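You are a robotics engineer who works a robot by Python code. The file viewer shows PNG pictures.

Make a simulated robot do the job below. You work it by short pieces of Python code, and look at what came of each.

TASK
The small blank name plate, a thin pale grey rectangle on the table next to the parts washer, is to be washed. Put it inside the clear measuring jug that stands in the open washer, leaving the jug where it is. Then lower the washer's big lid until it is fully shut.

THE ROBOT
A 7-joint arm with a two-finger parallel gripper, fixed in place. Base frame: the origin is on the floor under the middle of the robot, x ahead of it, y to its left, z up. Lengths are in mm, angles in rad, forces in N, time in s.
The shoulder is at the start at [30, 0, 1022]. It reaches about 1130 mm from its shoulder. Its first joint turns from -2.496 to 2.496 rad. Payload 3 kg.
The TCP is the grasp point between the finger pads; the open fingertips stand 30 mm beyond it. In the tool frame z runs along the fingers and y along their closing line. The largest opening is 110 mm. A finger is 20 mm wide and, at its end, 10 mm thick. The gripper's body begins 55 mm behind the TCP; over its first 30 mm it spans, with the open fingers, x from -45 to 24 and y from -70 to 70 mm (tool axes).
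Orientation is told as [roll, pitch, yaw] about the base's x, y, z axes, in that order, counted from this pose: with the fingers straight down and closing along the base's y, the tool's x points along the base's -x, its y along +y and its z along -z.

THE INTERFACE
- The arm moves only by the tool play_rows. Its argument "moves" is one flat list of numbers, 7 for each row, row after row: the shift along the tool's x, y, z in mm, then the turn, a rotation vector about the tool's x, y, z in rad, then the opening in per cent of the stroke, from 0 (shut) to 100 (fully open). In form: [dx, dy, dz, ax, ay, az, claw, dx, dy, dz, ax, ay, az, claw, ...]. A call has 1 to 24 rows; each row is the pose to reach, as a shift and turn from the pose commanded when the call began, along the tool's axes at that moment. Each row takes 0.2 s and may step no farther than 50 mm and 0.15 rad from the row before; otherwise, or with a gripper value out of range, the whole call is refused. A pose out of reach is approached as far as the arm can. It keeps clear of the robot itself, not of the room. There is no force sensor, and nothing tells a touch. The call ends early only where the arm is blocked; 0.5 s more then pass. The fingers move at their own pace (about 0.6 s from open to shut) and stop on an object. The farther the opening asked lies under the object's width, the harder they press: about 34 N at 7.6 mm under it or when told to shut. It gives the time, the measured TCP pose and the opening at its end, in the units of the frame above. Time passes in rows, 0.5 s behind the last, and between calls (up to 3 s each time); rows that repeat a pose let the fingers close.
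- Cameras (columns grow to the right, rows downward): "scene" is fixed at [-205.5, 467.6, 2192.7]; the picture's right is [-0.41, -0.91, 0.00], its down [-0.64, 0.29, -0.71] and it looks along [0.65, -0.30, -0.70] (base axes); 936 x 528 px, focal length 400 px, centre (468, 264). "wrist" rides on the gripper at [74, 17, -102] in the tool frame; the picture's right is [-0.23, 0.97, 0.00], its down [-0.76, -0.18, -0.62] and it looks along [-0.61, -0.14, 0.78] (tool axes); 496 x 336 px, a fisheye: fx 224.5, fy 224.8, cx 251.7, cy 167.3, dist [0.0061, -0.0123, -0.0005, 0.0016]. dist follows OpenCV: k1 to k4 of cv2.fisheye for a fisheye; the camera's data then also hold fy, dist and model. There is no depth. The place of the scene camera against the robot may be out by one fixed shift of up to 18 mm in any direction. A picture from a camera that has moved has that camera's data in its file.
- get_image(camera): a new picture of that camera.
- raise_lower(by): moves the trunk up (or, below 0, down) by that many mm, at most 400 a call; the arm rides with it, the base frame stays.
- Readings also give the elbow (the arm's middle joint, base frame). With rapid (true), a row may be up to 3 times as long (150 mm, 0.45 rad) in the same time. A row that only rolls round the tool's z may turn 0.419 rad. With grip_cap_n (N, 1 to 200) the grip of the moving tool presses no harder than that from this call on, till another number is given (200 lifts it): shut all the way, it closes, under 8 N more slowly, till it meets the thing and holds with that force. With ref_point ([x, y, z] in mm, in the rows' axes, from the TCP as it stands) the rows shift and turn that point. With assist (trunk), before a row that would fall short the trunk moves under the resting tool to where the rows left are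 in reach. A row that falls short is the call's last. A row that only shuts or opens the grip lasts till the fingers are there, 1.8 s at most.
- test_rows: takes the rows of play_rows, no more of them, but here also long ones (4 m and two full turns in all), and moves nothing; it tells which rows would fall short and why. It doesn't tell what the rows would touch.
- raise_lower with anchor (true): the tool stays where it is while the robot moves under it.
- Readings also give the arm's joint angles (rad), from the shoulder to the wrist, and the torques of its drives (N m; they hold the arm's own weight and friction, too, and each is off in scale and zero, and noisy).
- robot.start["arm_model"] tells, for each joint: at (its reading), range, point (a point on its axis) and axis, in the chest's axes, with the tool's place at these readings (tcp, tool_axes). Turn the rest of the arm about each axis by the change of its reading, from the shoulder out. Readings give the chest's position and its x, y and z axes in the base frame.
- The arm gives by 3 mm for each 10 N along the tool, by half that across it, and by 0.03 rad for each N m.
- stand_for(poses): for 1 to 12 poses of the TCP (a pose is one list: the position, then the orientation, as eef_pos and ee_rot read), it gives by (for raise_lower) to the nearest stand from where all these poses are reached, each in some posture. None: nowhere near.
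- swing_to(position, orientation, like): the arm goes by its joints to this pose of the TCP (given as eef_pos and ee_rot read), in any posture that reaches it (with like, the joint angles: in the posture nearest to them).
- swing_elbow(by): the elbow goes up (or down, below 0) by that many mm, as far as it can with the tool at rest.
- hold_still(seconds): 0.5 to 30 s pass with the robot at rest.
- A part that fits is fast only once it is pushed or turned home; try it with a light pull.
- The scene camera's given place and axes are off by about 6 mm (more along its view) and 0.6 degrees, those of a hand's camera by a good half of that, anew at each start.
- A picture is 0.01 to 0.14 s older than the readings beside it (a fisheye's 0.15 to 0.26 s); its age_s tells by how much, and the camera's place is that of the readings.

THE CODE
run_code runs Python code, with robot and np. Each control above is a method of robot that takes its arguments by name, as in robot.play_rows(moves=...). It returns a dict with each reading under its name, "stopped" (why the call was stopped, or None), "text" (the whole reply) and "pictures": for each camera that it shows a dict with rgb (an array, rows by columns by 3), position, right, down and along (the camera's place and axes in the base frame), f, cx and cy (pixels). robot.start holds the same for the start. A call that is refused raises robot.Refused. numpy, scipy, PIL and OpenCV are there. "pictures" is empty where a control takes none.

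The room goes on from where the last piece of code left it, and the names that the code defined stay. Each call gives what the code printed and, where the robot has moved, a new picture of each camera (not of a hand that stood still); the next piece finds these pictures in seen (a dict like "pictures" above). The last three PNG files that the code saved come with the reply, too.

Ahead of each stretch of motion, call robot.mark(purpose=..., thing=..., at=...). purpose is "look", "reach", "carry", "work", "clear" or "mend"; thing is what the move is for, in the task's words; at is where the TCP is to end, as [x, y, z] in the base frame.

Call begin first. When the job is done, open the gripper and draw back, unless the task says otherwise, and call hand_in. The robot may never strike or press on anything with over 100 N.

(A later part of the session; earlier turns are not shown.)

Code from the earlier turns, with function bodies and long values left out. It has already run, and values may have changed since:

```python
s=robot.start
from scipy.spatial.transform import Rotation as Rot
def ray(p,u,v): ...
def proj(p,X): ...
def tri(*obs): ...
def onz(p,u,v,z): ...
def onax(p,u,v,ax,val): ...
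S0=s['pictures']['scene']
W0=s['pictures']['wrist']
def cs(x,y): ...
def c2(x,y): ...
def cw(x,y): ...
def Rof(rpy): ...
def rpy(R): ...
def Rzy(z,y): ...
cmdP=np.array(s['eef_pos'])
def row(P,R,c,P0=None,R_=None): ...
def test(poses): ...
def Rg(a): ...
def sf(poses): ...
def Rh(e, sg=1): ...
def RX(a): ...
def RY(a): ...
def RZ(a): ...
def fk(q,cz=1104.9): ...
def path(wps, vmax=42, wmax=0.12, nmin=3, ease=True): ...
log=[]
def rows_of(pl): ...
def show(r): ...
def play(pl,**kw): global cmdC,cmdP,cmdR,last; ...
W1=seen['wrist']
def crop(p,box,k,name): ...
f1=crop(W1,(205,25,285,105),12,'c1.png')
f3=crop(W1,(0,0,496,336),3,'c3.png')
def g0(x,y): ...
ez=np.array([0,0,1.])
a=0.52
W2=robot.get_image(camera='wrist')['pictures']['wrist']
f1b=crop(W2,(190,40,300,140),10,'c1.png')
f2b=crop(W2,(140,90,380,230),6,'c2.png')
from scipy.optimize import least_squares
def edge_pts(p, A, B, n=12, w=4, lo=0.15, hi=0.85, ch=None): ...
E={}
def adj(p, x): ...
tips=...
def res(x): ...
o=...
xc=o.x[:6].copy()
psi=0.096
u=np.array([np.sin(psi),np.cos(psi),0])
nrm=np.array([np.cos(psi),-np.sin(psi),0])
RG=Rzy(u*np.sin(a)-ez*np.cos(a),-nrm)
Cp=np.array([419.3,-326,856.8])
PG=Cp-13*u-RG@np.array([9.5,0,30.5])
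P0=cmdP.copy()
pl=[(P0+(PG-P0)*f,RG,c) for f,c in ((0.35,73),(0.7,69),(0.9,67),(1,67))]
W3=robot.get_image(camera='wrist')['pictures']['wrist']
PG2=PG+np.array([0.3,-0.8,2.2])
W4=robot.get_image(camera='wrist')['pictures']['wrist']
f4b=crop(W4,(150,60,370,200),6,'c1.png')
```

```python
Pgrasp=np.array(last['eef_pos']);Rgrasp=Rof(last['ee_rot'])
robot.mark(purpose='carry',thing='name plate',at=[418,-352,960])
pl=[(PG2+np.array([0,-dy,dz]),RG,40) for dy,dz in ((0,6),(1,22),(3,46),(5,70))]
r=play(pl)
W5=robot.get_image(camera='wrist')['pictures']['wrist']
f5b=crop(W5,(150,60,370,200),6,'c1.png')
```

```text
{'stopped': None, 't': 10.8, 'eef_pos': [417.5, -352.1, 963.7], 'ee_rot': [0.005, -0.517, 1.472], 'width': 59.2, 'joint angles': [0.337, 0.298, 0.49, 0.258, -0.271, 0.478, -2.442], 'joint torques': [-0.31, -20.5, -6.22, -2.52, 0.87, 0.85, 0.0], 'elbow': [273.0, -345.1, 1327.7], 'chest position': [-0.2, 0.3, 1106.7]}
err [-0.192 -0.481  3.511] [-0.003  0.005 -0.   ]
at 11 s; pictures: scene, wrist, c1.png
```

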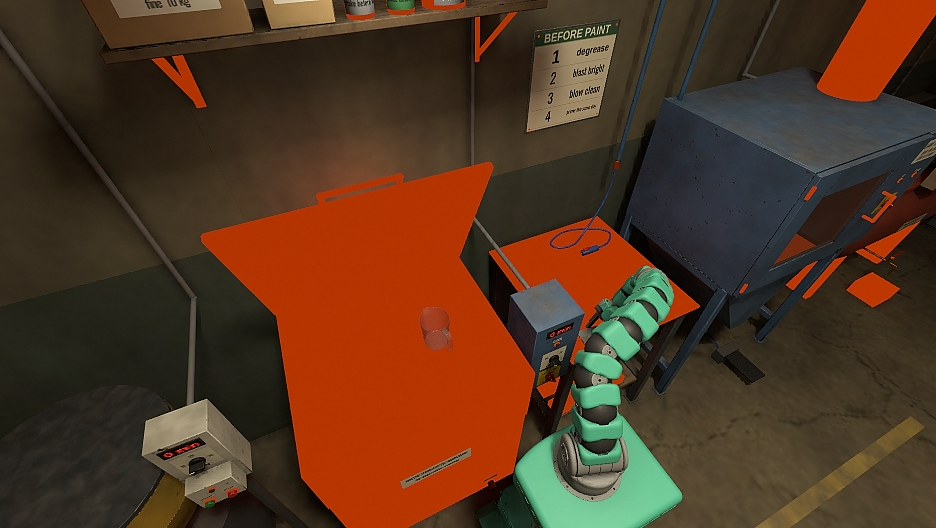

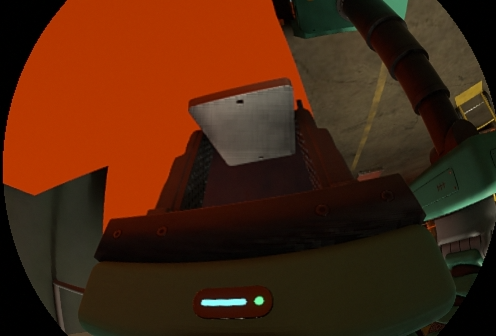

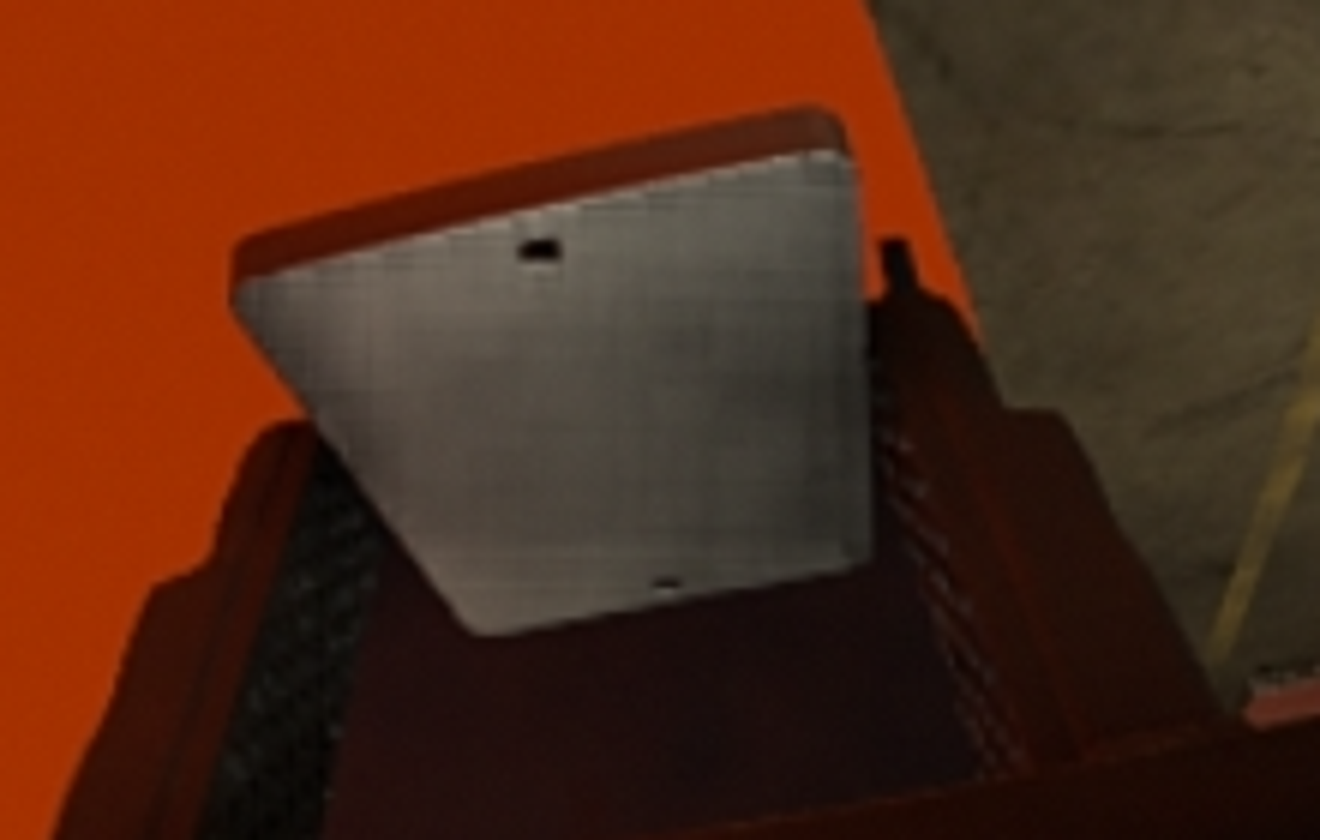

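```python
A0,A1,A2,A3,A5=[adj(p,xc) for p in (W0,W1,W2,W3,W5)]
Xb,e=tri((A1,*f3(602,351)),(A2,*f2b(340,398)));print('box bottom back right',Xb,e)
for nm,uv in (('FR',cw(478,280)),('BR',cw(581,513))):
    print(nm,onax(A0,*uv,1,Xb[1]))
print(onax(S0,*cs(523,465),1,Xb[1]),onax(S0,*cs(375,296),1,Xb[1]))
print('table BL',tri((A1,*f3(135,506)),(A2,39,204),(A5,33,195)))
# washer back right edge seen from W1
print('washer back edge at y=-37',[onax(A1,*f3(*uv),1,-37) for uv in ((360,421),(347,465),(294,703))])
def Rj(t,yaw=1.475): return Rof([0,t,yaw])
wps=[([425,-362,1130],Rj(-0.45),40),([440,-320,1275],Rj(-0.35),40),([470,-170,1325],Rj(-0.22),40),([530,0,1300],Rj(-0.1),40),([625,110,1200],Rj(0.0),40),([700,150,1100],Rj(0.1),40)]
pl=path(wps,vmax=44)
print(len(pl))
plate_t=np.array([Rgrasp.T@(np.array([419.3,-326.4,861])+sx*45*u+sy*30*nrm-Pgrasp) for sx in (-1,1) for sy in (-1,1)]);print(plate_t)
for p in pl:
    c=p[0]+plate_t@p[1].T
    print(p[0].round(),rpy(p[1]),'far end',c[2:].mean(0).round())
t=robot.test_rows(moves=rows_of(pl[:24]));print(t['text'])
t=test([(w[0],w[1]) for w in wps]+[([770,175,1000],Rj(0.3)),([770,175,845],Rj(0.3))]);print(t['text'])
```

```text
box bottom back right [ 523.622 -237.665  856.561] [0.9, 0.9]
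FR [ 381.638 -237.665 1129.997]
BR [ 577.812 -237.665 1131.104]
[ 402.73  -237.665 1137.633] [ 580.087 -237.665 1132.229]
table BL (array([1082.56 , -239.377,  855.688]), [0.5, 2.4, 2.8])
washer back edge at y=-37 [array([966.916, -37.   , 631.482]), array([966.264, -37.   , 700.883]), array([ 969.324,  -37.   , 1000.325])]
24
[[ 35.431  30.208  12.673]
 [ 35.442 -29.791  12.427]
 [-42.851  30.012  57.079]
 [-42.84  -29.987  56.833]]
[ 418. -354.  983.] [-0.    -0.51   1.475] far end [ 425. -289.  954.]
[ 420. -358. 1025.] [-0.    -0.493  1.475] far end [ 426. -294.  995.]
[ 422. -361. 1068.] [-0.    -0.475  1.475] far end [ 428. -298. 1036.]
[ 424. -362. 1111.] [-0.    -0.457  1.475] far end [ 430. -299. 1079.]
[ 427. -360. 1157.] [ 0.    -0.433  1.475] far end [ 433. -298. 1123.]
[ 430. -354. 1202.] [-0.    -0.405  1.475] far end [ 436. -293. 1166.]
[ 435. -341. 1243.] [-0.    -0.377  1.475] far end [ 441. -280. 1206.]
[ 440. -319. 1276.] [ 0.    -0.348  1.475] far end [ 446. -259. 1238.]
[ 447. -286. 1300.] [ 0.    -0.314  1.475] far end [ 452. -228. 1259.]
[ 454. -246. 1315.] [ 0.    -0.279  1.475] far end [ 460. -189. 1272.]
[ 463. -201. 1322.] [ 0.    -0.244  1.475] far end [ 468. -146. 1278.]
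[ 473. -156. 1326.] [ 0.    -0.211  1.475] far end [ 478. -103. 1279.]
[ 485. -113. 1325.] [ 0.    -0.183  1.475] far end [ 490.  -61. 1277.]
[ 498.  -72. 1321.] [ 0.    -0.155  1.475] far end [ 503.  -21. 1271.]
[ 513.  -33. 1312.] [ 0.    -0.126  1.475] far end [ 518.   16. 1261.]
[ 531.    2. 1299.] [ 0.    -0.098  1.475] far end [ 536.   50. 1246.]
[ 552.   35. 1280.] [ 0.    -0.074  1.475] far end [ 556.   81. 1227.]
[ 575.   64. 1257.] [ 0.    -0.05   1.475] far end [ 579.  109. 1203.]
[ 599.   89. 1231.] [ 0.    -0.025  1.475] far end [ 603.  133. 1175.]
[ 624.  109. 1201.] [ 0.    -0.001  1.475] far end [ 628.  152. 1144.]
[ 649.  125. 1170.] [0.    0.031 1.475] far end [ 653.  166. 1112.]
[ 673.  138. 1137.] [0.    0.064 1.475] far end [ 677.  177. 1077.]
[ 691.  146. 1112.] [0.    0.089 1.475] far end [ 695.  184. 1051.]
[ 700.  150. 1100.] [0.    0.1   1.475] far end [ 704.  187. 1039.]
every row is in reach
would fall short: row 7, 8 (row 7: joint 6 at its end (1 is at the shoulder); short by 26.0 mm and 0.035 rad; no clear posture reaches the last pose from here; it does with the tool turned by [-0.017, -0.244, 0.07] rad about the base axes; with assist the robot looks for a place from which the rows are in reach)
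at 11 s; pictures: scene, wrist
```

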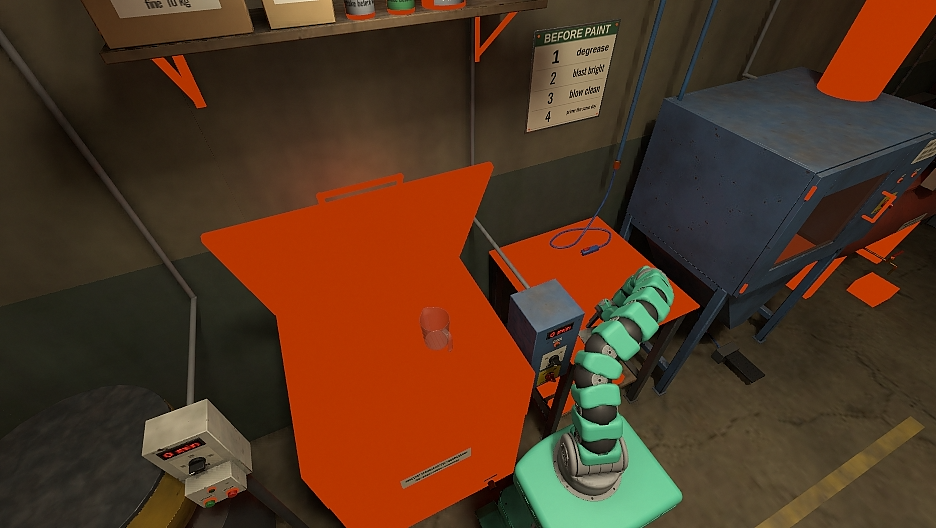

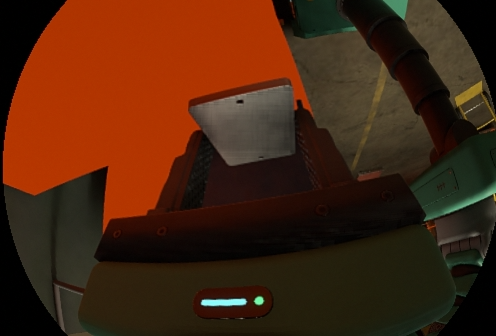

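```python
lim=np.array(s['arm_model']['range'])
def ik(P,R,q0,cz=1106,reg=0.5):
    def f(q):
        p,r,_,_=fk(q,cz);return np.r_[p-P,300*Rot.from_matrix(r@R.T).as_rotvec(),reg*(q-q0)]
    o=least_squares(f,np.clip(q0,lim[:,0]+1e-4,lim[:,1]-1e-4),bounds=(lim[:,0],lim[:,1]))
    return o.x,np.linalg.norm(o.fun[:6])
for yaw in (1.475,2.0,2.4,2.7):
    for t_ in (0,0.15,0.3):
        out=[]
        for z in (1000,845):
            q,e=ik(np.array([770,175,z]),Rj(t_,yaw),np.array([-0.2,0.3,0,0.2,0,0.55,-yaw+0.2]))
            out.append((q.round(2),round(e,1)))
        print(yaw,t_,out)
# jug rim from the scene picture
fj=lambda x,y:(405+(x+.5)/16-.5,295+(y+.5)/16-.5)
rim=[(232,400),(250,480),(330,555),(420,582),(505,570),(570,553),(650,500),(700,437),(712,370),(690,290),(640,240),(585,215),(520,198),(455,200)]
bot=[(325,740),(345,660),(420,590),(510,565),(600,590),(670,670),(685,750),(650,830),(570,875),(490,885),(400,860),(345,805)]
def circ(Q):
    A=np.c_[2*Q[:,:2],np.ones(len(Q))];x=np.linalg.lstsq(A,(Q[:,:2]**2).sum(1),rcond=None)[0];r=np.sqrt(x[2]+x[0]**2+x[1]**2);return x[:2],r,np.std(np.linalg.norm(Q[:,:2]-x[:2],axis=1))
for z in (860,880,900,920): print('rim',z,circ(np.array([onz(S0,*fj(*p),z) for p in rim])))
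for z in (720,740,760,780): print('bot',z,circ(np.array([onz(S0,*fj(*p),z) for p in bot])))
crop(W0,(305,95,365,175),12,'c1.png')
```

```text
1.475 0 [(array([-0.22,  0.49, -0.01, -0.01,  0.  ,  0.58, -1.24]), np.float64(0.0)), (array([-0.22,  0.56, -0.01,  0.  , -0.  ,  0.49, -1.24]), np.float64(0.0))]
1.475 0.15 [(array([-0.28,  0.54, -0.01, -0.1 , -0.15,  0.66, -1.24]), np.float64(3.9)), (array([-0.28,  0.62, -0.01, -0.1 , -0.15,  0.58, -1.21]), np.float64(2.7))]
1.475 0.3 [(array([-0.32,  0.54, -0.02, -0.1 , -0.3 ,  0.67, -1.24]), np.float64(14.2)), (array([-0.32,  0.62, -0.02, -0.1 , -0.29,  0.59, -1.18]), np.float64(14.0))]
2.0 0 [(array([-0.22,  0.49, -0.01, -0.01,  0.  ,  0.58, -1.76]), np.float64(0.0)), (array([-0.22,  0.56, -0.01,  0.  , -0.  ,  0.49, -1.76]), np.float64(0.0))]
2.0 0.15 [(array([-0.24,  0.47, -0.03,  0.02, -0.14,  0.54, -1.7 ]), np.float64(0.0)), (array([-0.27,  0.54, -0.01,  0.03, -0.15,  0.46, -1.68]), np.float64(0.0))]
2.0 0.3 [(array([-0.25,  0.46, -0.07,  0.04, -0.27,  0.52, -1.62]), np.float64(0.0)), (array([-0.31,  0.54, -0.02,  0.05, -0.31,  0.44, -1.57]), np.float64(0.0))]
2.4 0 [(array([-0.22,  0.49, -0.01, -0.01,  0.  ,  0.58, -2.16]), np.float64(0.0)), (array([-0.22,  0.56, -0.01,  0.  , -0.  ,  0.49, -2.16]), np.float64(0.0))]
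2.4 0.15 [(array([-0.23,  0.44, -0.04,  0.08, -0.11,  0.48, -2.09]), np.float64(0.0)), (array([-0.26,  0.51, -0.02,  0.08, -0.14,  0.4 , -2.07]), np.float64(0.0))]
2.4 0.3 [(array([-0.21,  0.41, -0.08,  0.13, -0.22,  0.42, -1.97]), np.float64(0.0)), (array([-0.28,  0.49, -0.03,  0.13, -0.3 ,  0.34, -1.91]), np.float64(0.0))]
2.7 0 [(array([-0.22,  0.49, -0.01, -0.01,  0.  ,  0.58, -2.46]), np.float64(0.0)), (array([-0.22,  0.56, -0.01,  0.  , -0.  ,  0.49, -2.46]), np.float64(0.0))]
2.7 0.15 [(array([-0.22,  0.42, -0.03,  0.1 , -0.08,  0.45, -2.4 ]), np.float64(0.0)), (array([-0.25,  0.5 , -0.01,  0.11, -0.11,  0.37, -2.38]), np.float64(0.0))]
2.7 0.3 [(array([-0.19,  0.39, -0.08,  0.17, -0.17,  0.36, -2.29]), np.float64(0.0)), (array([-0.26,  0.47, -0.04,  0.17, -0.26,  0.28, -2.22]), np.float64(0.0))]
rim 860 (array([797.733, 167.351]), np.float64(62.876366219966094), np.float64(0.9820537270598763))
rim 880 (array([782.677, 171.856]), np.float64(61.93277251965906), np.float64(0.9673159206959937))
rim 900 (array([767.621, 176.362]), np.float64(60.98917881935277), np.float64(0.9525781143320592))
rim 920 (array([752.566, 180.868]), np.float64(60.04558511904622), np.float64(0.9378403079681676))
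bot 720 (array([788.188, 169.219]), np.float64(51.33258959393175), np.float64(1.6213404115438654))
bot 740 (array([774.693, 173.271]), np.float64(50.63546744285747), np.float64(1.5993218006719443))
bot 760 (array([761.198, 177.323]), np.float64(49.93834529178906), np.float64(1.5773031898000254))
bot 780 (array([747.703, 181.375]), np.float64(49.24122314071473), np.float64(1.5552845789281788))
at 11 s; pictures: c1.png
```

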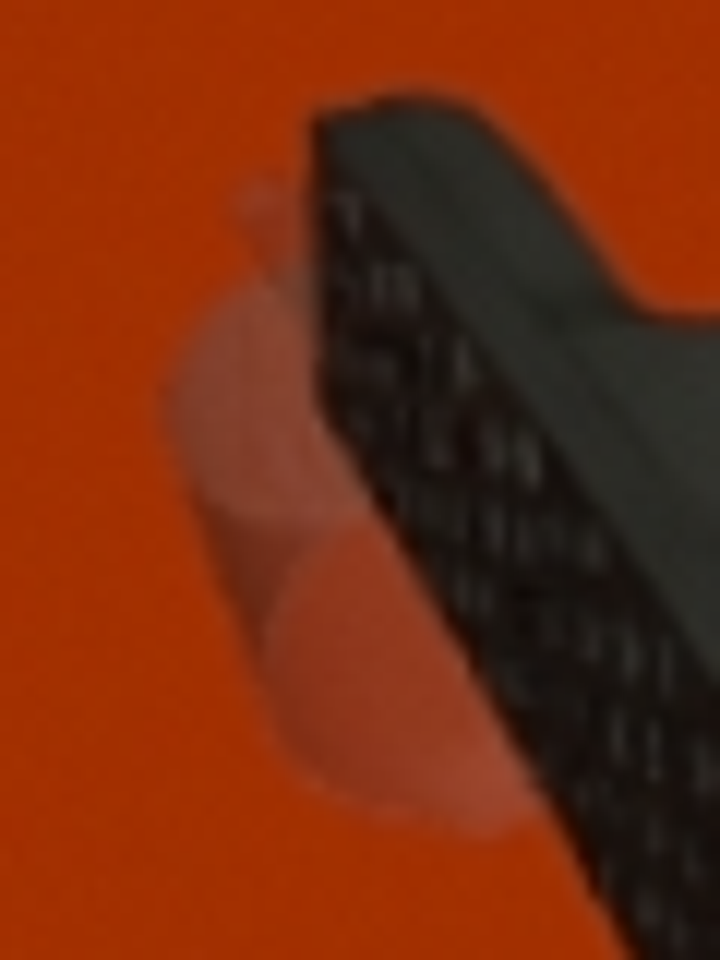

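```python
Rc_t=Rof(log[1]['ee_rot']).T@np.c_[A2['right'],A2['down'],A2['along']];pc_t=Rof(log[1]['ee_rot']).T@(A2['position']-log[1]['eef_pos'])
print(Rc_t,pc_t)
def vcam(P,R):
    q=dict(W2);q['position']=np.array(P)+R@pc_t;q['right'],q['down'],q['along']=(R@Rc_t).T;return q
def ring(c,r,n=8): return np.array([[c[0]+r*np.cos(t),c[1]+r*np.sin(t),c[2]] for t in np.linspace(0,2*np.pi,n,endpoint=False)])
for P,R in (([640,110,1170],Rj(0.1,2.0)),([700,150,1110],Rj(0.2,2.2)),([740,165,1060],Rj(0.25,2.3)),([770,175,1000],Rj(0.3,2.35))):
    q=vcam(P,R);a_=np.array([proj(q,X) for X in ring([772,175,893],61)]);b_=np.array([proj(q,X) for X in ring([772,175,745],50)])
    print(P,a_.min(0).round(),a_.max(0).round(),b_.min(0).round(),b_.max(0).round())
```

```text
[[-0.223 -0.765 -0.604]
 [ 0.975 -0.179 -0.134]
 [-0.006 -0.619  0.786]] [  72.668   17.727 -104.349]
[640, 110, 1170] [146.  66.] [208. 129.] [176.  63.] [215. 102.]
[700, 150, 1110] [170.  56.] [243. 129.] [201.  62.] [244. 105.]
[740, 165, 1060] [189.  59.] [278. 147.] [217.  68.] [267. 117.]
[770, 175, 1000] [199.  65.] [313. 176.] [230.  78.] [288. 136.]
at 11 s; pictures: none, as the robot has not moved
```

```python
wps=[([425,-364,1130],Rj(-0.45,1.5),40),([440,-325,1272],Rj(-0.35,1.55),40),([470,-175,1318],Rj(-0.22,1.65),40),([530,-10,1290],Rj(-0.08,1.8),40),([610,80,1205],Rj(0.05,1.95),40),([672,120,1120],Rj(0.13,2.08),40)]
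pl=path(wps,vmax=44);print(len(pl))
q=vcam(wps[-1][0],wps[-1][1]);a_=np.array([proj(q,X) for X in ring([772,175,893],61)]);print(a_.min(0),a_.max(0))
t=robot.test_rows(moves=rows_of(pl[:24]));print(t['text'])
if t['text'].startswith('every'):
    robot.mark(purpose='carry',thing='name plate',at=[772,175,850])
    r=play(pl)
    W6=robot.get_image(camera='wrist')['pictures']['wrist'];r6=r
    f6=crop(W6,(110,30,310,180),7,'c1.png')
```

```text
23
[150.368  65.939] [220.574 136.446]
every row is in reach
{'stopped': None, 't': 15.8, 'eef_pos': [672.1, 120.1, 1122.4], 'ee_rot': [0.001, 0.129, 2.085], 'width': 59.2, 'joint angles': [-0.154, 0.276, -0.063, 0.227, -0.04, 0.457, -1.829], 'joint torques': [-0.51, -24.03, 1.35, -6.64, -0.17, -0.09, -0.01], 'elbow': [437.4, 101.3, 1444.7], 'chest position': [-0.1, 0.5, 1106.8]}
err [0.1 0.1 2.4] [0.    0.001 0.005]
at 16 s; pictures: scene, wrist, c1.png
```

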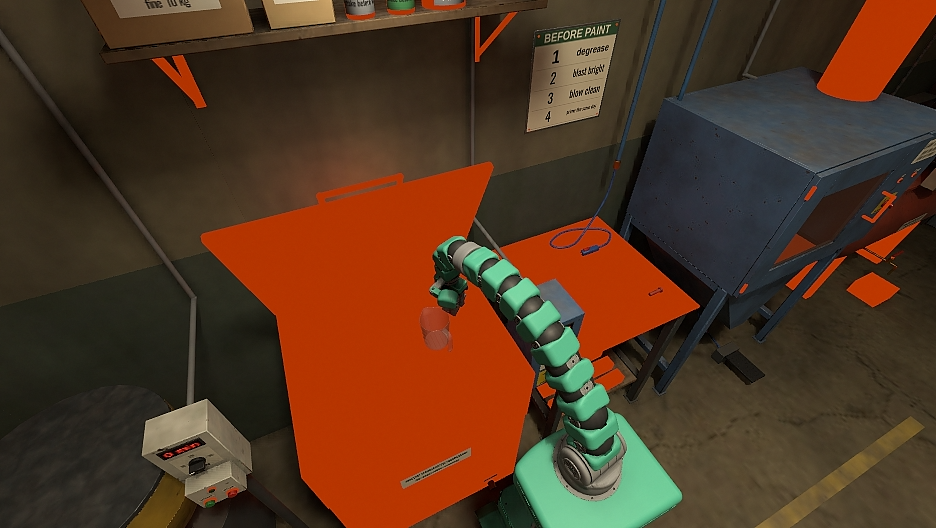

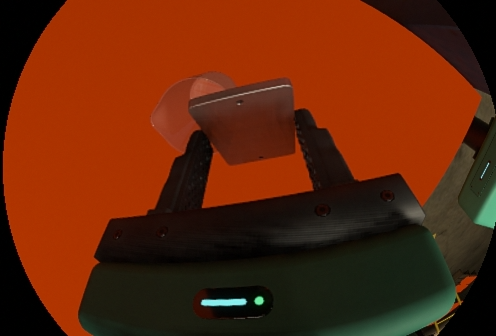

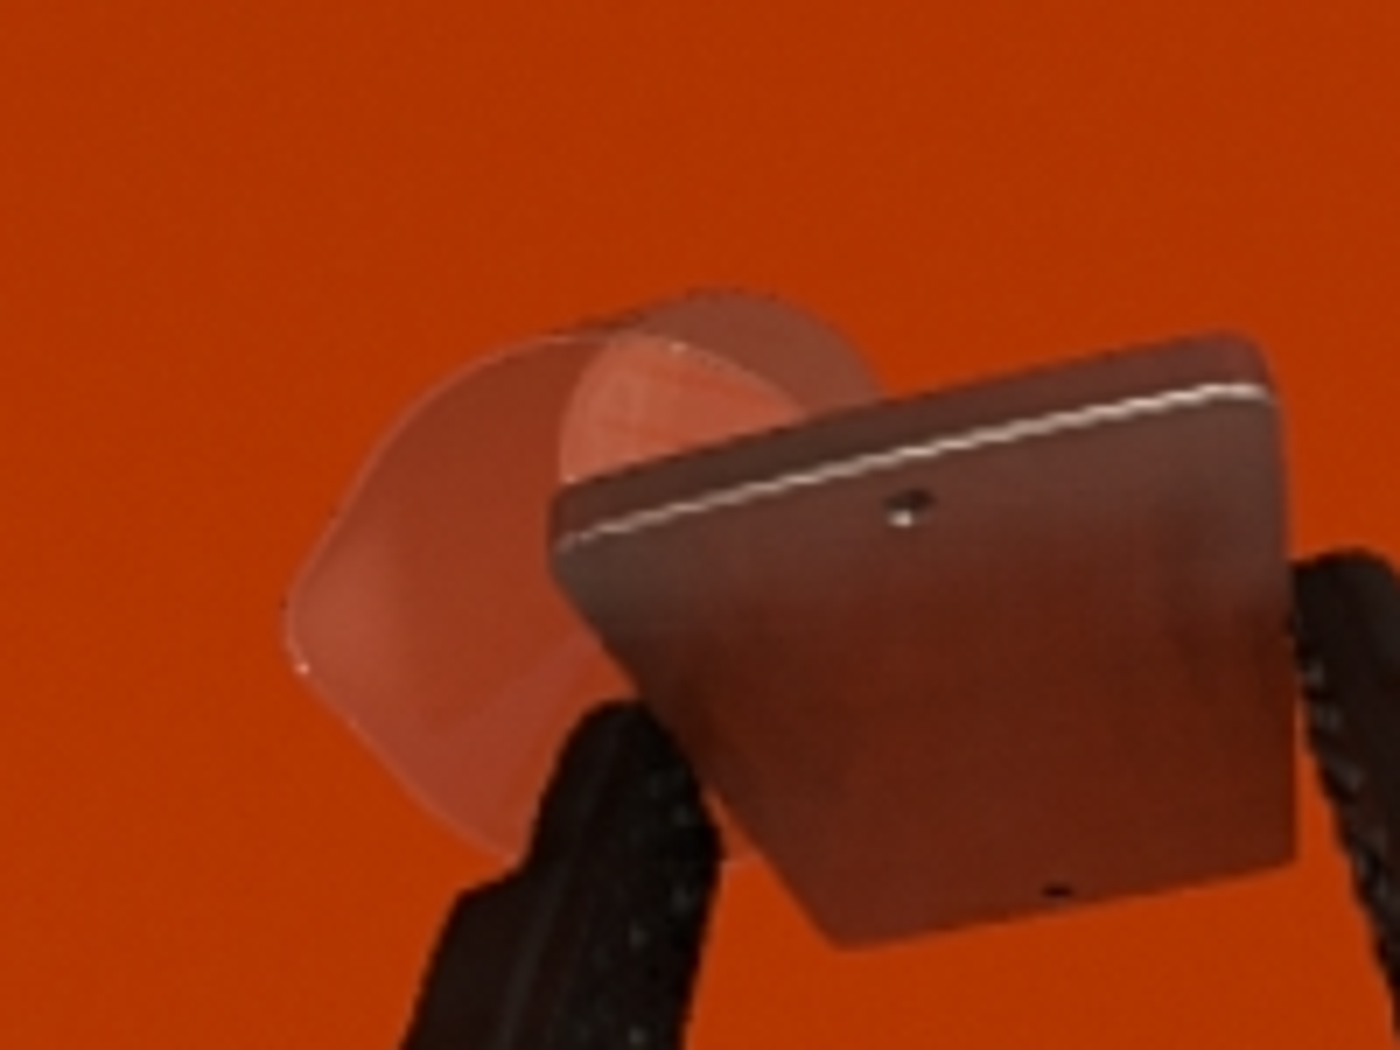

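```python
A6=adj(W6,xc)
rim6=[(400,425),(440,385),(490,355),(545,338),(600,333),(678,345),(735,368),(790,402),(440,827),(480,850),(515,864),(735,866)]
bot6=[(562,470),(562,420),(580,368),(620,325),(670,296),(725,287),(780,300),(830,330),(865,365),(884,393)]
fw0=lambda x,y:(305+(x+.5)/12-.5,95+(y+.5)/12-.5)
rim0=[(262,665),(275,600),(310,552),(355,522),(275,740),(310,785),(370,815)]
bot0=[(165,410),(180,350),(215,305),(255,283),(180,470),(220,505),(280,522),(340,520)]
Cpl=np.array([419.1,-326.4,863.5])
known=[(Cpl-45*u-30*nrm,g0(815,470)),(Cpl+45*u-30*nrm,g0(405,610)),(Cpl-45*u+30*nrm,g0(630,225)),(Cpl-39*u,g0(690,360)),(Cpl+39*u,g0(350,485)),(np.array([1082.6,-239.4,857]),cs(46,160))]
def ringres(q,pts,c,r):
    out=[]
    for uv in pts:
        X=onz(q,*uv,c[2]);d=np.linalg.norm(X-q['position']);out.append((np.hypot(*(X[:2]-c[:2]))-r)/d*q['f'])
    return out
def resj(x,extra=[]):
    Sa=adj(S0,x[:6]);cx,cy,zt,zb,rt,rb=x[6:12];r=[]
    ct=np.array([cx,cy,zt]);cb=np.array([cx,cy,zb])
    for X,uv in known: r+=list((proj(Sa,X)-uv)/0.8)
    r+=[v/0.7 for v in ringres(Sa,[fj(*p) for p in rim],ct,rt)+ringres(Sa,[fj(*p) for p in bot],cb,rb)]
    r+=[v/0.8 for v in ringres(A6,[f6(*p) for p in rim6],ct,rt)+ringres(A6,[f6(*p) for p in bot6],cb,rb)]
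    r+=[v/1.2 for v in ringres(A0,[fw0(*p) for p in rim0],ct,rt)+ringres(A0,[fw0(*p) for p in bot0],cb,rb)]
    for q,pts in extra: r+=[v/0.8 for v in ringres(q,pts,ct,rt)]
    r+=list(x[:3]/10)+list(x[3:6]/0.008)
    return np.array(r)
oj=least_squares(resj,np.r_[np.zeros(6),772,175,893,745,61,50],x_scale=np.r_[1,1,1,.001,.001,.001,1,1,1,1,1,1])
print(oj.x,oj.cost,np.sqrt(np.diag(np.linalg.inv(oj.jac.T@oj.jac))));print(oj.fun.round(1))
Sa=adj(S0,oj.x[:6])
print('spout',onz(A6,*f6(287,630),oj.x[8]))
print('washer front-left top?',tri((A6,481,95),(A0,*cw(1440,205))))
```

```text
[  3.548   4.973  -1.385   0.004   0.001   0.008 740.312 180.395 937.675 791.867  60.083  50.185] 14.242857941797412 [7.164 6.884 4.479 0.004 0.004 0.003 0.751 0.9   2.219 3.058 0.483 0.543]
[-0.9  0.4 -0.6 -0.1  0.3  0.8  0.   0.2 -0.5 -0.6  0.1 -1.6 -0.5  0.   0.3  0.5 -0.6 -0.5 -0.6 -0.2 -0.3 -0.  -0.2 -0.6 -0.4 -0.7 -0.9 -0.4  0.3  0.7 -0.3
 -1.5 -0.9  0.1 -0.2 -0.5 -0.7 -1.  -1.3 -0.7 -0.3 -0.1  0.1  0.1  0.2  0.7  1.3  0.7  0.1 -0.1 -0.4  0.2  0.8  0.7  1.1  1.1  0.3 -0.4 -0.4 -0.   0.5  1.
  0.8 -0.   0.2  0.  -0.2  0.4  0.6  0.5 -0.   0.2 -0.4 -0.8 -0.6  0.4  0.5 -0.1  0.5  0.1  1. ]
spout [808.81  198.712 937.675]
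washer front-left top? (array([ 448.675,  117.827, 1246.621]), [176.4, 176.4])
at 16 s; pictures: none, as the robot has not moved
```

```python
T=vcam([0,0,0],np.eye(3))
print('finger profile',[onax(T,*f4b(*p),0,9.5).round(1) for p in ((868,302),(925,292),(965,320),(1000,408),(1057,412),(1130,540),(1220,710))])
print('finger profile L',[onax(T,*f4b(*p),0,9.5).round(1) for p in ((315,425),(270,430),(240,470),(215,560),(150,595),(115,700),(55,830))])
print('carriers',[onax(T,*cw(*p),0,9.5).round(1) for p in ((1178,515),(1228,508),(1265,555),(1260,597))])
Jc=np.array([740.3,180.4]);Jt,Jb=937.7,791.9
def rin(z): return 48.5+10*(z-Jb)/(Jt-Jb)
def parts(op):
    d=np.array([-0.87,0,0.494]);n=np.array([0.494,0,0.87]);c=np.array([-3.7,0,34.8])
    pl_=[c+d*l+n*h+np.array([0,y,0]) for l in (-44,44) for h in (-2.5,2.5) for y in (-29,29)]
    fg=[[x,sy*(op/2+th),z] for x in (-10,10) for sy in (-1,1) for th,z in ((10,28),(11,5),(16,3),(18,-15),(20,-30),(21,-42))]
    body=[[x,y,-55] for x in (-45,24) for y in (-70,70)]
    return np.array(pl_),np.array(fg),np.array(body)
def clear(P,R,op=60):
    out=[]
    for G in parts(op)[:2]:
        X=P+G@R.T;m=X[:,2]<Jt+3
        out.append(float(np.min(rin(X[m,2])-np.linalg.norm(X[m,:2]-Jc,axis=1))) if m.any() else 99.)
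    return out[0],out[1],float((P+parts(op)[2]@R.T)[:,2].min()-Jt),float((P+parts(op)[0]@R.T)[:,2].min()-Jb)
yaw=2.2;e_=np.array([np.cos(yaw),np.sin(yaw),0])
for t_ in (0.2,0.3,0.4):
    R=Rj(t_,yaw)
    for dz in (-10,-20,-30):
        best=max((min(clear(np.r_[Jc,Jt+dz]+k*e_,R,67)[:2]),k) for k in range(-15,20))
        print(t_,dz,best[1],np.round(clear(np.r_[Jc,Jt+dz]+best[1]*e_,R,67),1))
```

```text
finger profile [array([ 9.5, 32.5, 30. ]), array([ 9.5, 39. , 30. ]), array([ 9.5, 41.5, 21.6]), array([ 9.5, 40.4,  2.6]), array([ 9.5, 45.2,  0.2]), array([  9.5,  45.3, -20.7]), array([  9.5,  45.4, -41.1])]
finger profile L [array([  9.5, -30.6,  28.2]), array([  9.5, -36.5,  29.8]), array([  9.5, -38.4,  21.5]), array([  9.5, -36.8,   3.4]), array([  9.5, -43.1,  -0.4]), array([  9.5, -41.9, -16.7]), array([  9.5, -42.8, -32.8])]
carriers [array([  9.5,  63.6, -42.2]), array([  9.5,  72. , -43.1]), array([  9.5,  72.5, -53.1]), array([  9.5,  67.6, -59.5])]
0.2 -10 -3 [ 7.   6.3 35.  70.2]
0.2 -20 -3 [ 6.3  5.6 25.  60.2]
0.2 -30 -5 [ 3.9  3.8 15.  50.2]
0.3 -10 -3 [ 6.7  5.9 29.2 67.7]
0.3 -20 -3 [ 6.   5.2 19.2 57.7]
0.3 -30 -5 [ 3.7  3.   9.2 47.7]
0.4 -10 -4 [ 6.   5.8 23.1 65.9]
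0.4 -20 -4 [ 5.3  5.1 13.1 55.9]
0.4 -30 -6 [ 3.   2.5  3.1 45.9]
at 16 s; pictures: none, as the robot has not moved
```

```python
def parts(op):
    d=np.array([-0.87,0,0.494]);n=np.array([0.494,0,0.87]);c=np.array([-3.7,0,34.8])
    pl_=[c+d*l+n*h+np.array([0,y,0]) for l in (-44,44) for h in (-2.5,2.5) for y in (-29,29)]
    fg=[[x,sy*(op/2+th),z] for x in (-10,10) for sy in (-1,1) for th,z in ((10,28),(10,5),(14.5,2),(14.5,-15),(14.5,-30),(18,-42))]
    body=[[x,y,-55] for x in (-45,24) for y in (-70,70)]
    return np.array(pl_),np.array(fg),np.array(body)
yaw=2.1;e_=np.array([np.cos(yaw),np.sin(yaw),0]);RJ=Rj(0.25,yaw)
for dz in (-20,-30,-35):
    best=max((min(clear(np.r_[Jc,Jt+dz]+k*e_,RJ,67)[:2]),k) for k in range(-15,20))
    print(dz,best[1],np.round(clear(np.r_[Jc,Jt+dz]+best[1]*e_,RJ,67),1))
Pab=np.r_[Jc,Jt+92]-3*e_
pl=path([([722,163,1075],Rj(0.21,2.09),40),(Pab,RJ,40)],vmax=30)
t=robot.test_rows(moves=rows_of(pl+[(Pab-125*ez,RJ,40)]));print(t['text'])
if t['text'].startswith('every'):
    robot.mark(purpose='carry',thing='name plate',at=[742,178,905])
    r=play(pl)
    W7=robot.get_image(camera='wrist')['pictures']['wrist'];r7=r
    A7=adj(W7,xc)
    f7=crop(W7,(150,30,370,220),6,'c1.png')
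```

```text
-20 0 [ 8.5  8.  22.2 58.8]
-30 0 [ 7.9  7.3 12.2 48.8]
-35 0 [ 7.5  6.9  7.2 43.8]
every row is in reach
{'stopped': None, 't': 17.4, 'eef_pos': [740.8, 178.8, 1028.3], 'ee_rot': [0.0, 0.246, 2.098], 'width': 59.2, 'joint angles': [-0.143, 0.396, -0.138, 0.119, -0.145, 0.48, -1.681], 'joint torques': [-0.02, -26.53, 1.77, -7.22, -0.49, 0.16, -0.04], 'elbow': [494.2, 151.7, 1332.9], 'chest position': [0.0, 0.5, 1106.8]}
err [-1.015  0.99  -1.4  ] [ 0.003  0.002 -0.002]
at 17 s; pictures: scene, wrist, c1.png
```

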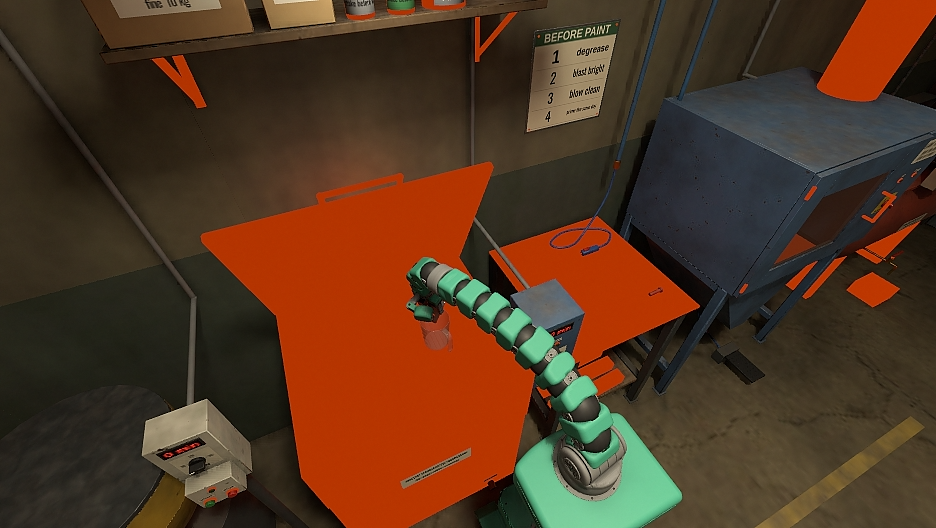

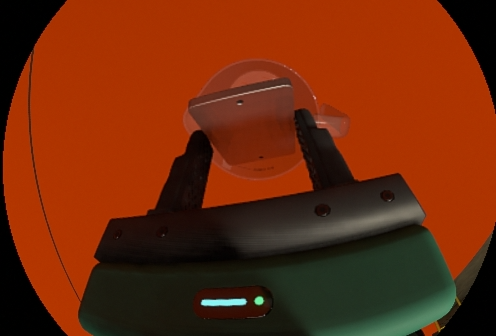

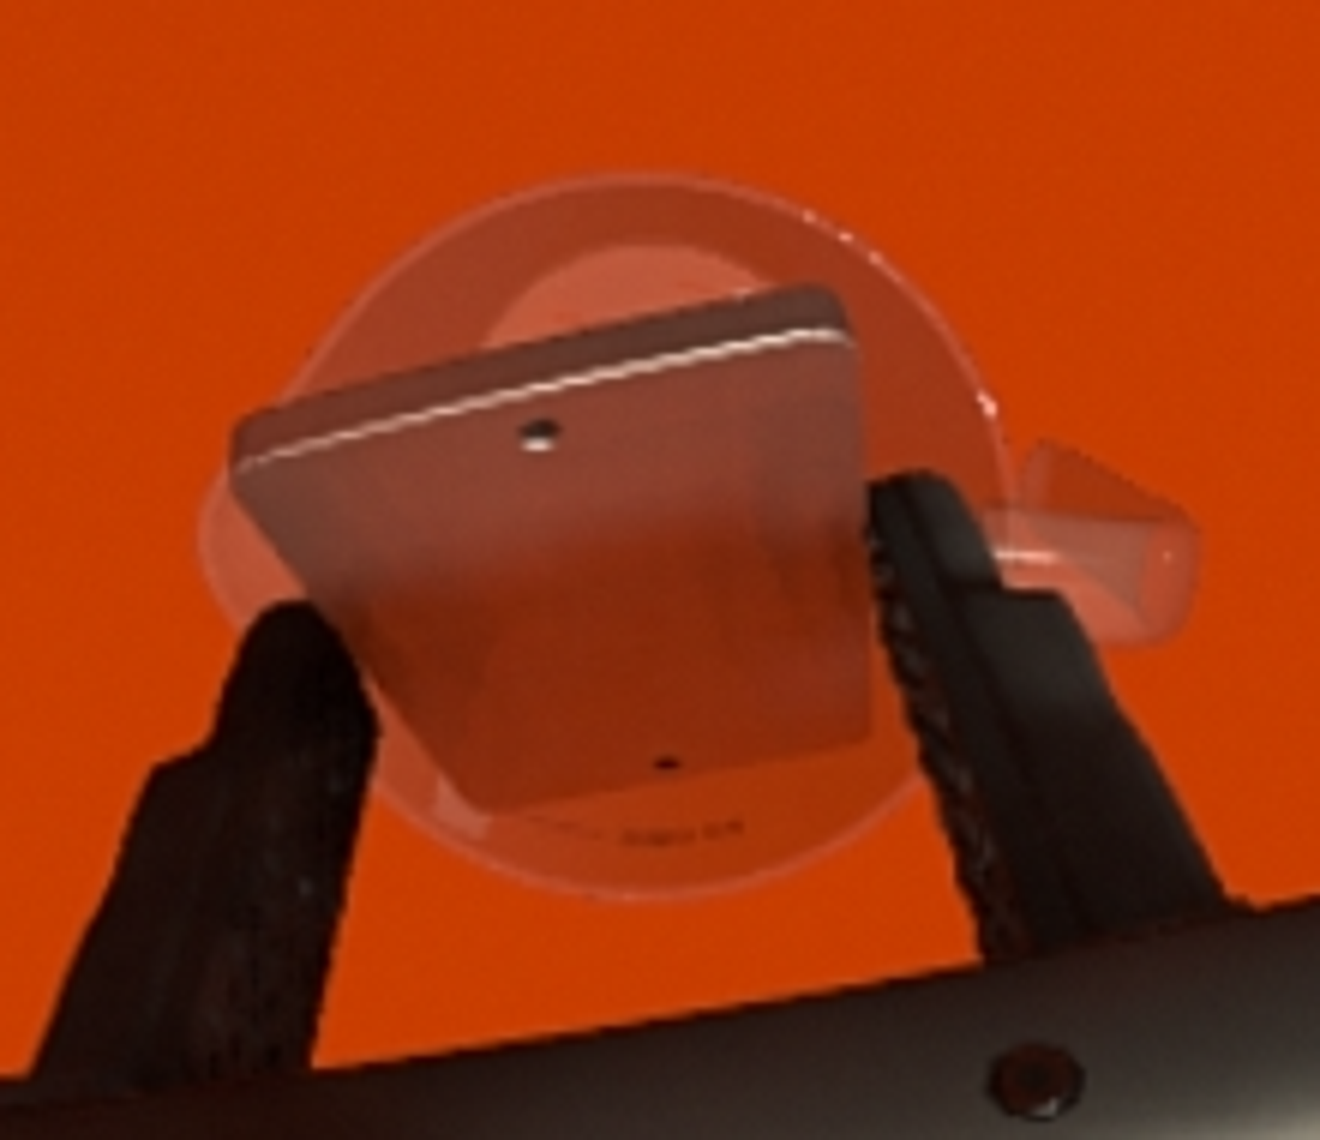

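```python
rim7=[(350,305),(410,247),(480,203),(560,180),(650,175),(730,186),(808,216),(875,258),(940,325),(988,405),(1005,470),(400,810),(470,860),(550,888),(628,897),(720,892),(800,867),(870,822),(910,783)]
oj=least_squares(lambda x:resj(x,[(A7,[f7(*p) for p in rim7])]),oj.x,x_scale=np.r_[1,1,1,.001,.001,.001,1,1,1,1,1,1])
print(oj.x,oj.cost,np.sqrt(np.diag(np.linalg.inv(oj.jac.T@oj.jac))));print(oj.fun[-25:].round(1))
Sa=adj(S0,oj.x[:6])
for z in (925,930,935,940,945): print(z,circ(np.array([onz(A7,*f7(*p),z) for p in rim7])))
# hinge gap line
img=W7['rgb'].astype(float)[...,0]
hp=[]
for v in range(55,300,15):
    u0=int(np.interp(v,[45,100,150,200,250,300],[34,29,31,40,56,80]));seg=img[v,u0-6:u0+7];w=np.clip(np.median(seg)-seg-15,0,None)
    if w.sum()>20: hp.append((u0-6+(w@np.arange(13))/w.sum(),v))
print(np.array(hp).round(1).tolist())
print([onax(A7,*p,0,975).round() for p in hp])
```

```text
[  3.685   7.45   -7.569   0.004  -0.001   0.004 740.116 183.07  935.36  788.679  61.548  51.435] 33.383839064989886 [7.159 6.87  4.083 0.004 0.004 0.003 0.28  0.41  1.273 1.959 0.374 0.471]
[-0.1 -0.   0.4 -0.2 -0.7 -0.7 -0.8 -0.6 -0.4  0.2 -0.1  0.5  1.4  1.2  0.7  1.3  1.4  0.6 -0.1  0.4  0.7 -0.8  0.6 -0.1  0.5]
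925 (array([739.71 , 186.123]), np.float64(64.8274079094739), np.float64(0.3087765316724603))
930 (array([739.923, 184.967]), np.float64(63.38109702857732), np.float64(0.30188767290233565))
935 (array([740.135, 183.812]), np.float64(61.93478614768879), np.float64(0.29499881413220985))
940 (array([740.347, 182.656]), np.float64(60.48847526679547), np.float64(0.28810995536207745))
945 (array([740.56 , 181.501]), np.float64(59.042164385898424), np.float64(0.28122109659194))
[[28.6, 55.0], [30.4, 70.0], [29.4, 85.0], [28.6, 100.0], [28.9, 115.0], [29.5, 130.0], [30.9, 145.0], [32.8, 160.0], [35.3, 175.0], [38.4, 190.0], [41.8, 205.0], [45.9, 220.0], [50.8, 235.0], [56.3, 250.0], [62.4, 265.0], [69.2, 280.0], [80.5, 295.0]]
[array([ 975.,  154., 1010.]), array([ 975.,  169., 1005.]), array([ 975.,  185., 1005.]), array([ 975.,  201., 1005.]), array([ 975.,  217., 1005.]), array([ 975.,  234., 1005.]), array([ 975.,  252., 1005.]), array([ 975.,  271., 1005.]), array([ 975.,  291., 1005.]), array([ 975.,  313., 1005.]), array([ 975.,  337., 1005.]), array([ 975.,  363., 1005.]), array([ 975.,  393., 1005.]), array([ 975.,  426., 1005.]), array([ 975.,  465., 1005.]), array([ 975.,  512., 1005.]), array([975., 582., 996.])]
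at 17 s; pictures: none, as the robot has not moved
```

```python
Jc=np.array([740.2,183.3]);Jt,Jb=936,789
Pin=np.r_[Jc,905.]+np.array([0.5,-0.4,0])
print(clear(Pin,RJ,69))
P0=cmdP.copy()
pl=[(np.r_[P0[:2]+(Pin-P0)[:2]*g,P0[2]+(Pin-P0)[2]*f],RJ,40) for f,g in ((0.12,0.6),(0.3,1),(0.5,1),(0.68,1),(0.83,1),(0.94,1),(1,1))]
r=play(pl)
W8=robot.get_image(camera='wrist')['pictures']['wrist'];r8=r
f8=crop(W8,(80,0,420,260),4,'c1.png')
```

```text
(7.196061444548143, 6.031167744957358, 11.157005027631953, 49.03370848912084)
{'stopped': None, 't': 19.3, 'eef_pos': [739.0, 183.2, 904.0], 'ee_rot': [-0.002, 0.246, 2.098], 'width': 59.2, 'joint angles': [-0.131, 0.449, -0.154, 0.138, -0.19, 0.405, -1.602], 'joint torques': [-0.65, -28.04, 0.92, -5.35, -0.44, -0.33, -0.09], 'elbow': [513.2, 158.7, 1250.8], 'chest position': [0.2, 0.5, 1106.8]}
err [-1.7  0.3 -1. ] [ 0.004  0.    -0.002]
at 19 s; pictures: scene, wrist, c1.png
```

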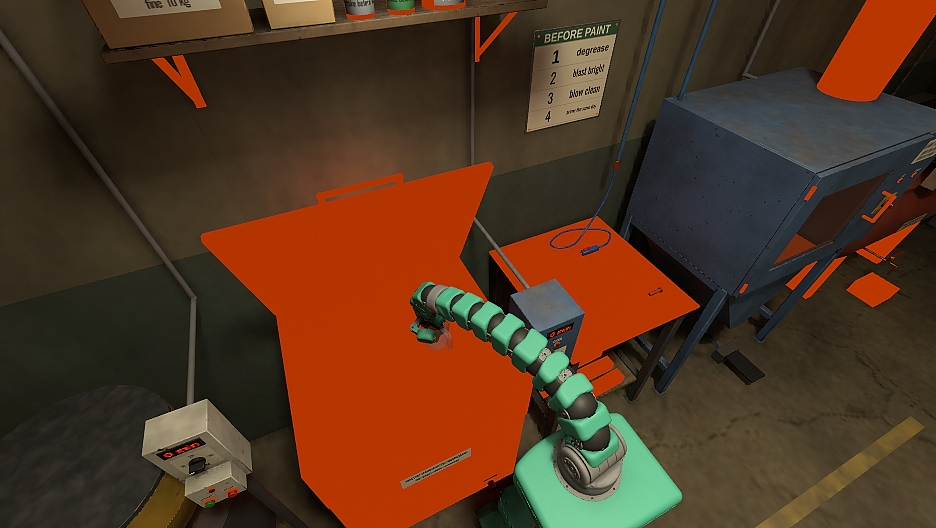

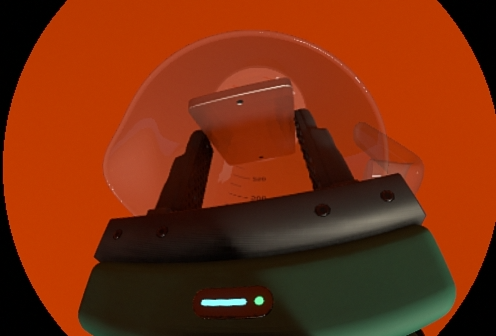

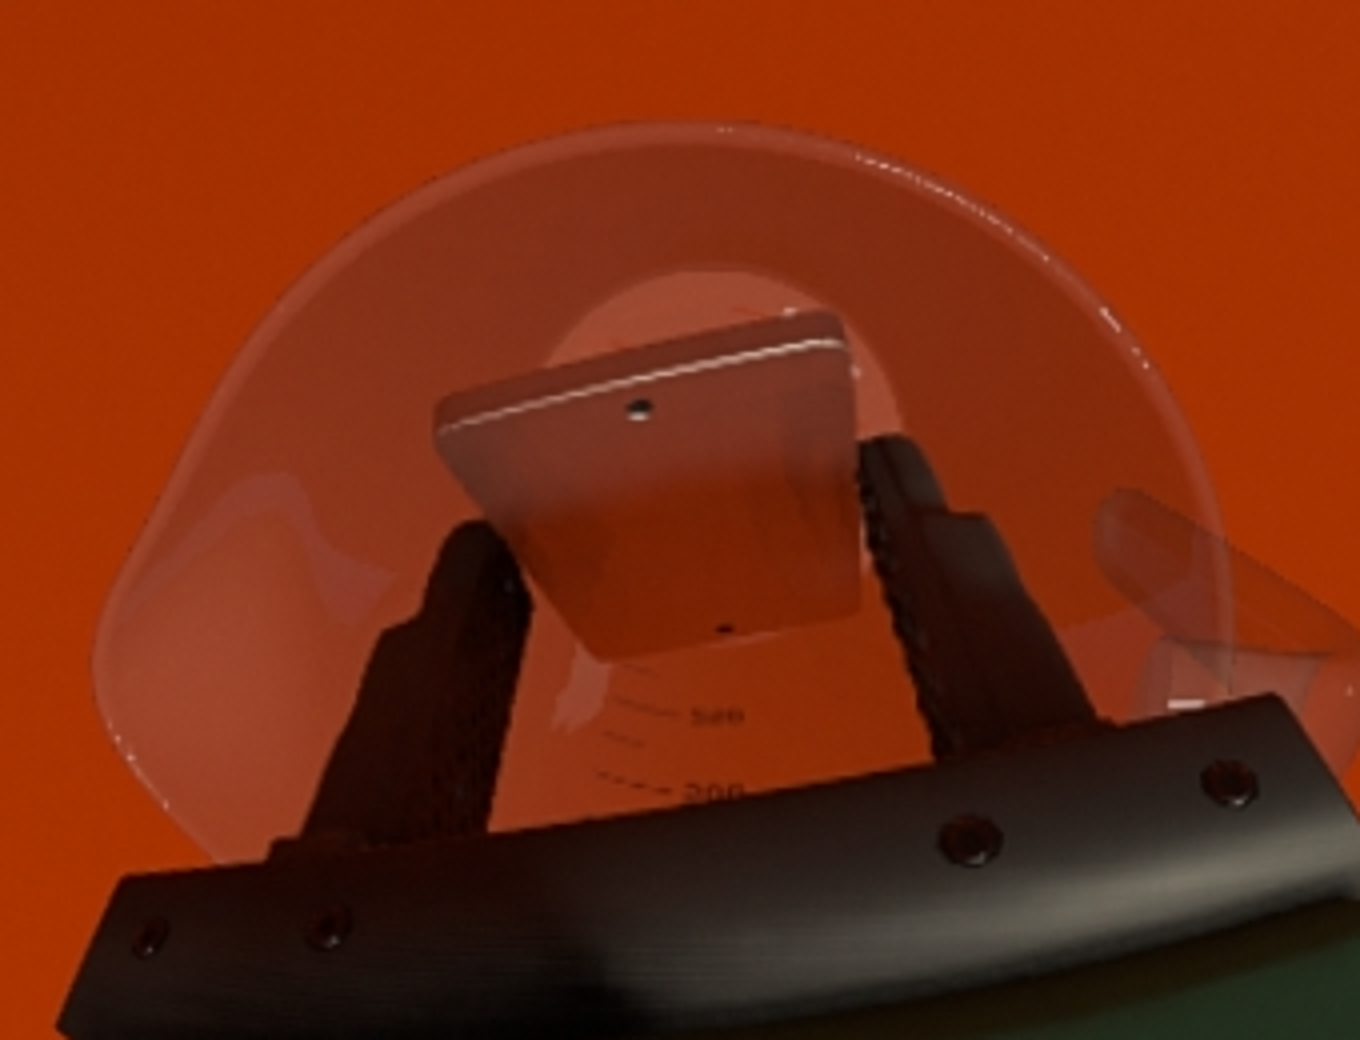

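```python
robot.mark(purpose='clear',thing='name plate',at=[740,183,1000])
pl=[(Pin,RJ,62)]
r=play(pl)
if r['width']>64:
    pl=[(Pin+dz*ez,RJ,62) for dz in (8,30,60,85,95)]
    r=play(pl)
W9=robot.get_image(camera='wrist')['pictures']['wrist'];r9=r
f9=crop(W9,(150,30,370,220),5,'c1.png')
```

```text
{'stopped': None, 't': 20.1, 'eef_pos': [739.1, 183.6, 905.7], 'ee_rot': [-0.002, 0.246, 2.098], 'width': 67.9, 'joint angles': [-0.133, 0.449, -0.154, 0.138, -0.19, 0.405, -1.602], 'joint torques': [-0.05, -25.94, 1.29, -4.76, -0.5, 0.13, -0.01], 'elbow': [510.5, 161.1, 1250.3], 'chest position': [0.1, 0.5, 1106.8]}
err [-1.6  0.7  0.7] [ 0.004  0.    -0.002]
{'stopped': None, 't': 21.6, 'eef_pos': [740.3, 184.3, 998.8], 'ee_rot': [0.0, 0.251, 2.1], 'width': 67.9, 'joint angles': [-0.129, 0.408, -0.154, 0.122, -0.15, 0.463, -1.655], 'joint torques': [-0.14, -26.84, 1.52, -5.25, -0.59, -0.01, 0.0], 'elbow': [496.9, 157.1, 1310.0], 'chest position': [0.2, 0.5, 1106.7]}
err [-0.4  1.4 -1.2] [-0.001 -0.001  0.   ]
at 22 s; pictures: scene, wrist, c1.png
```

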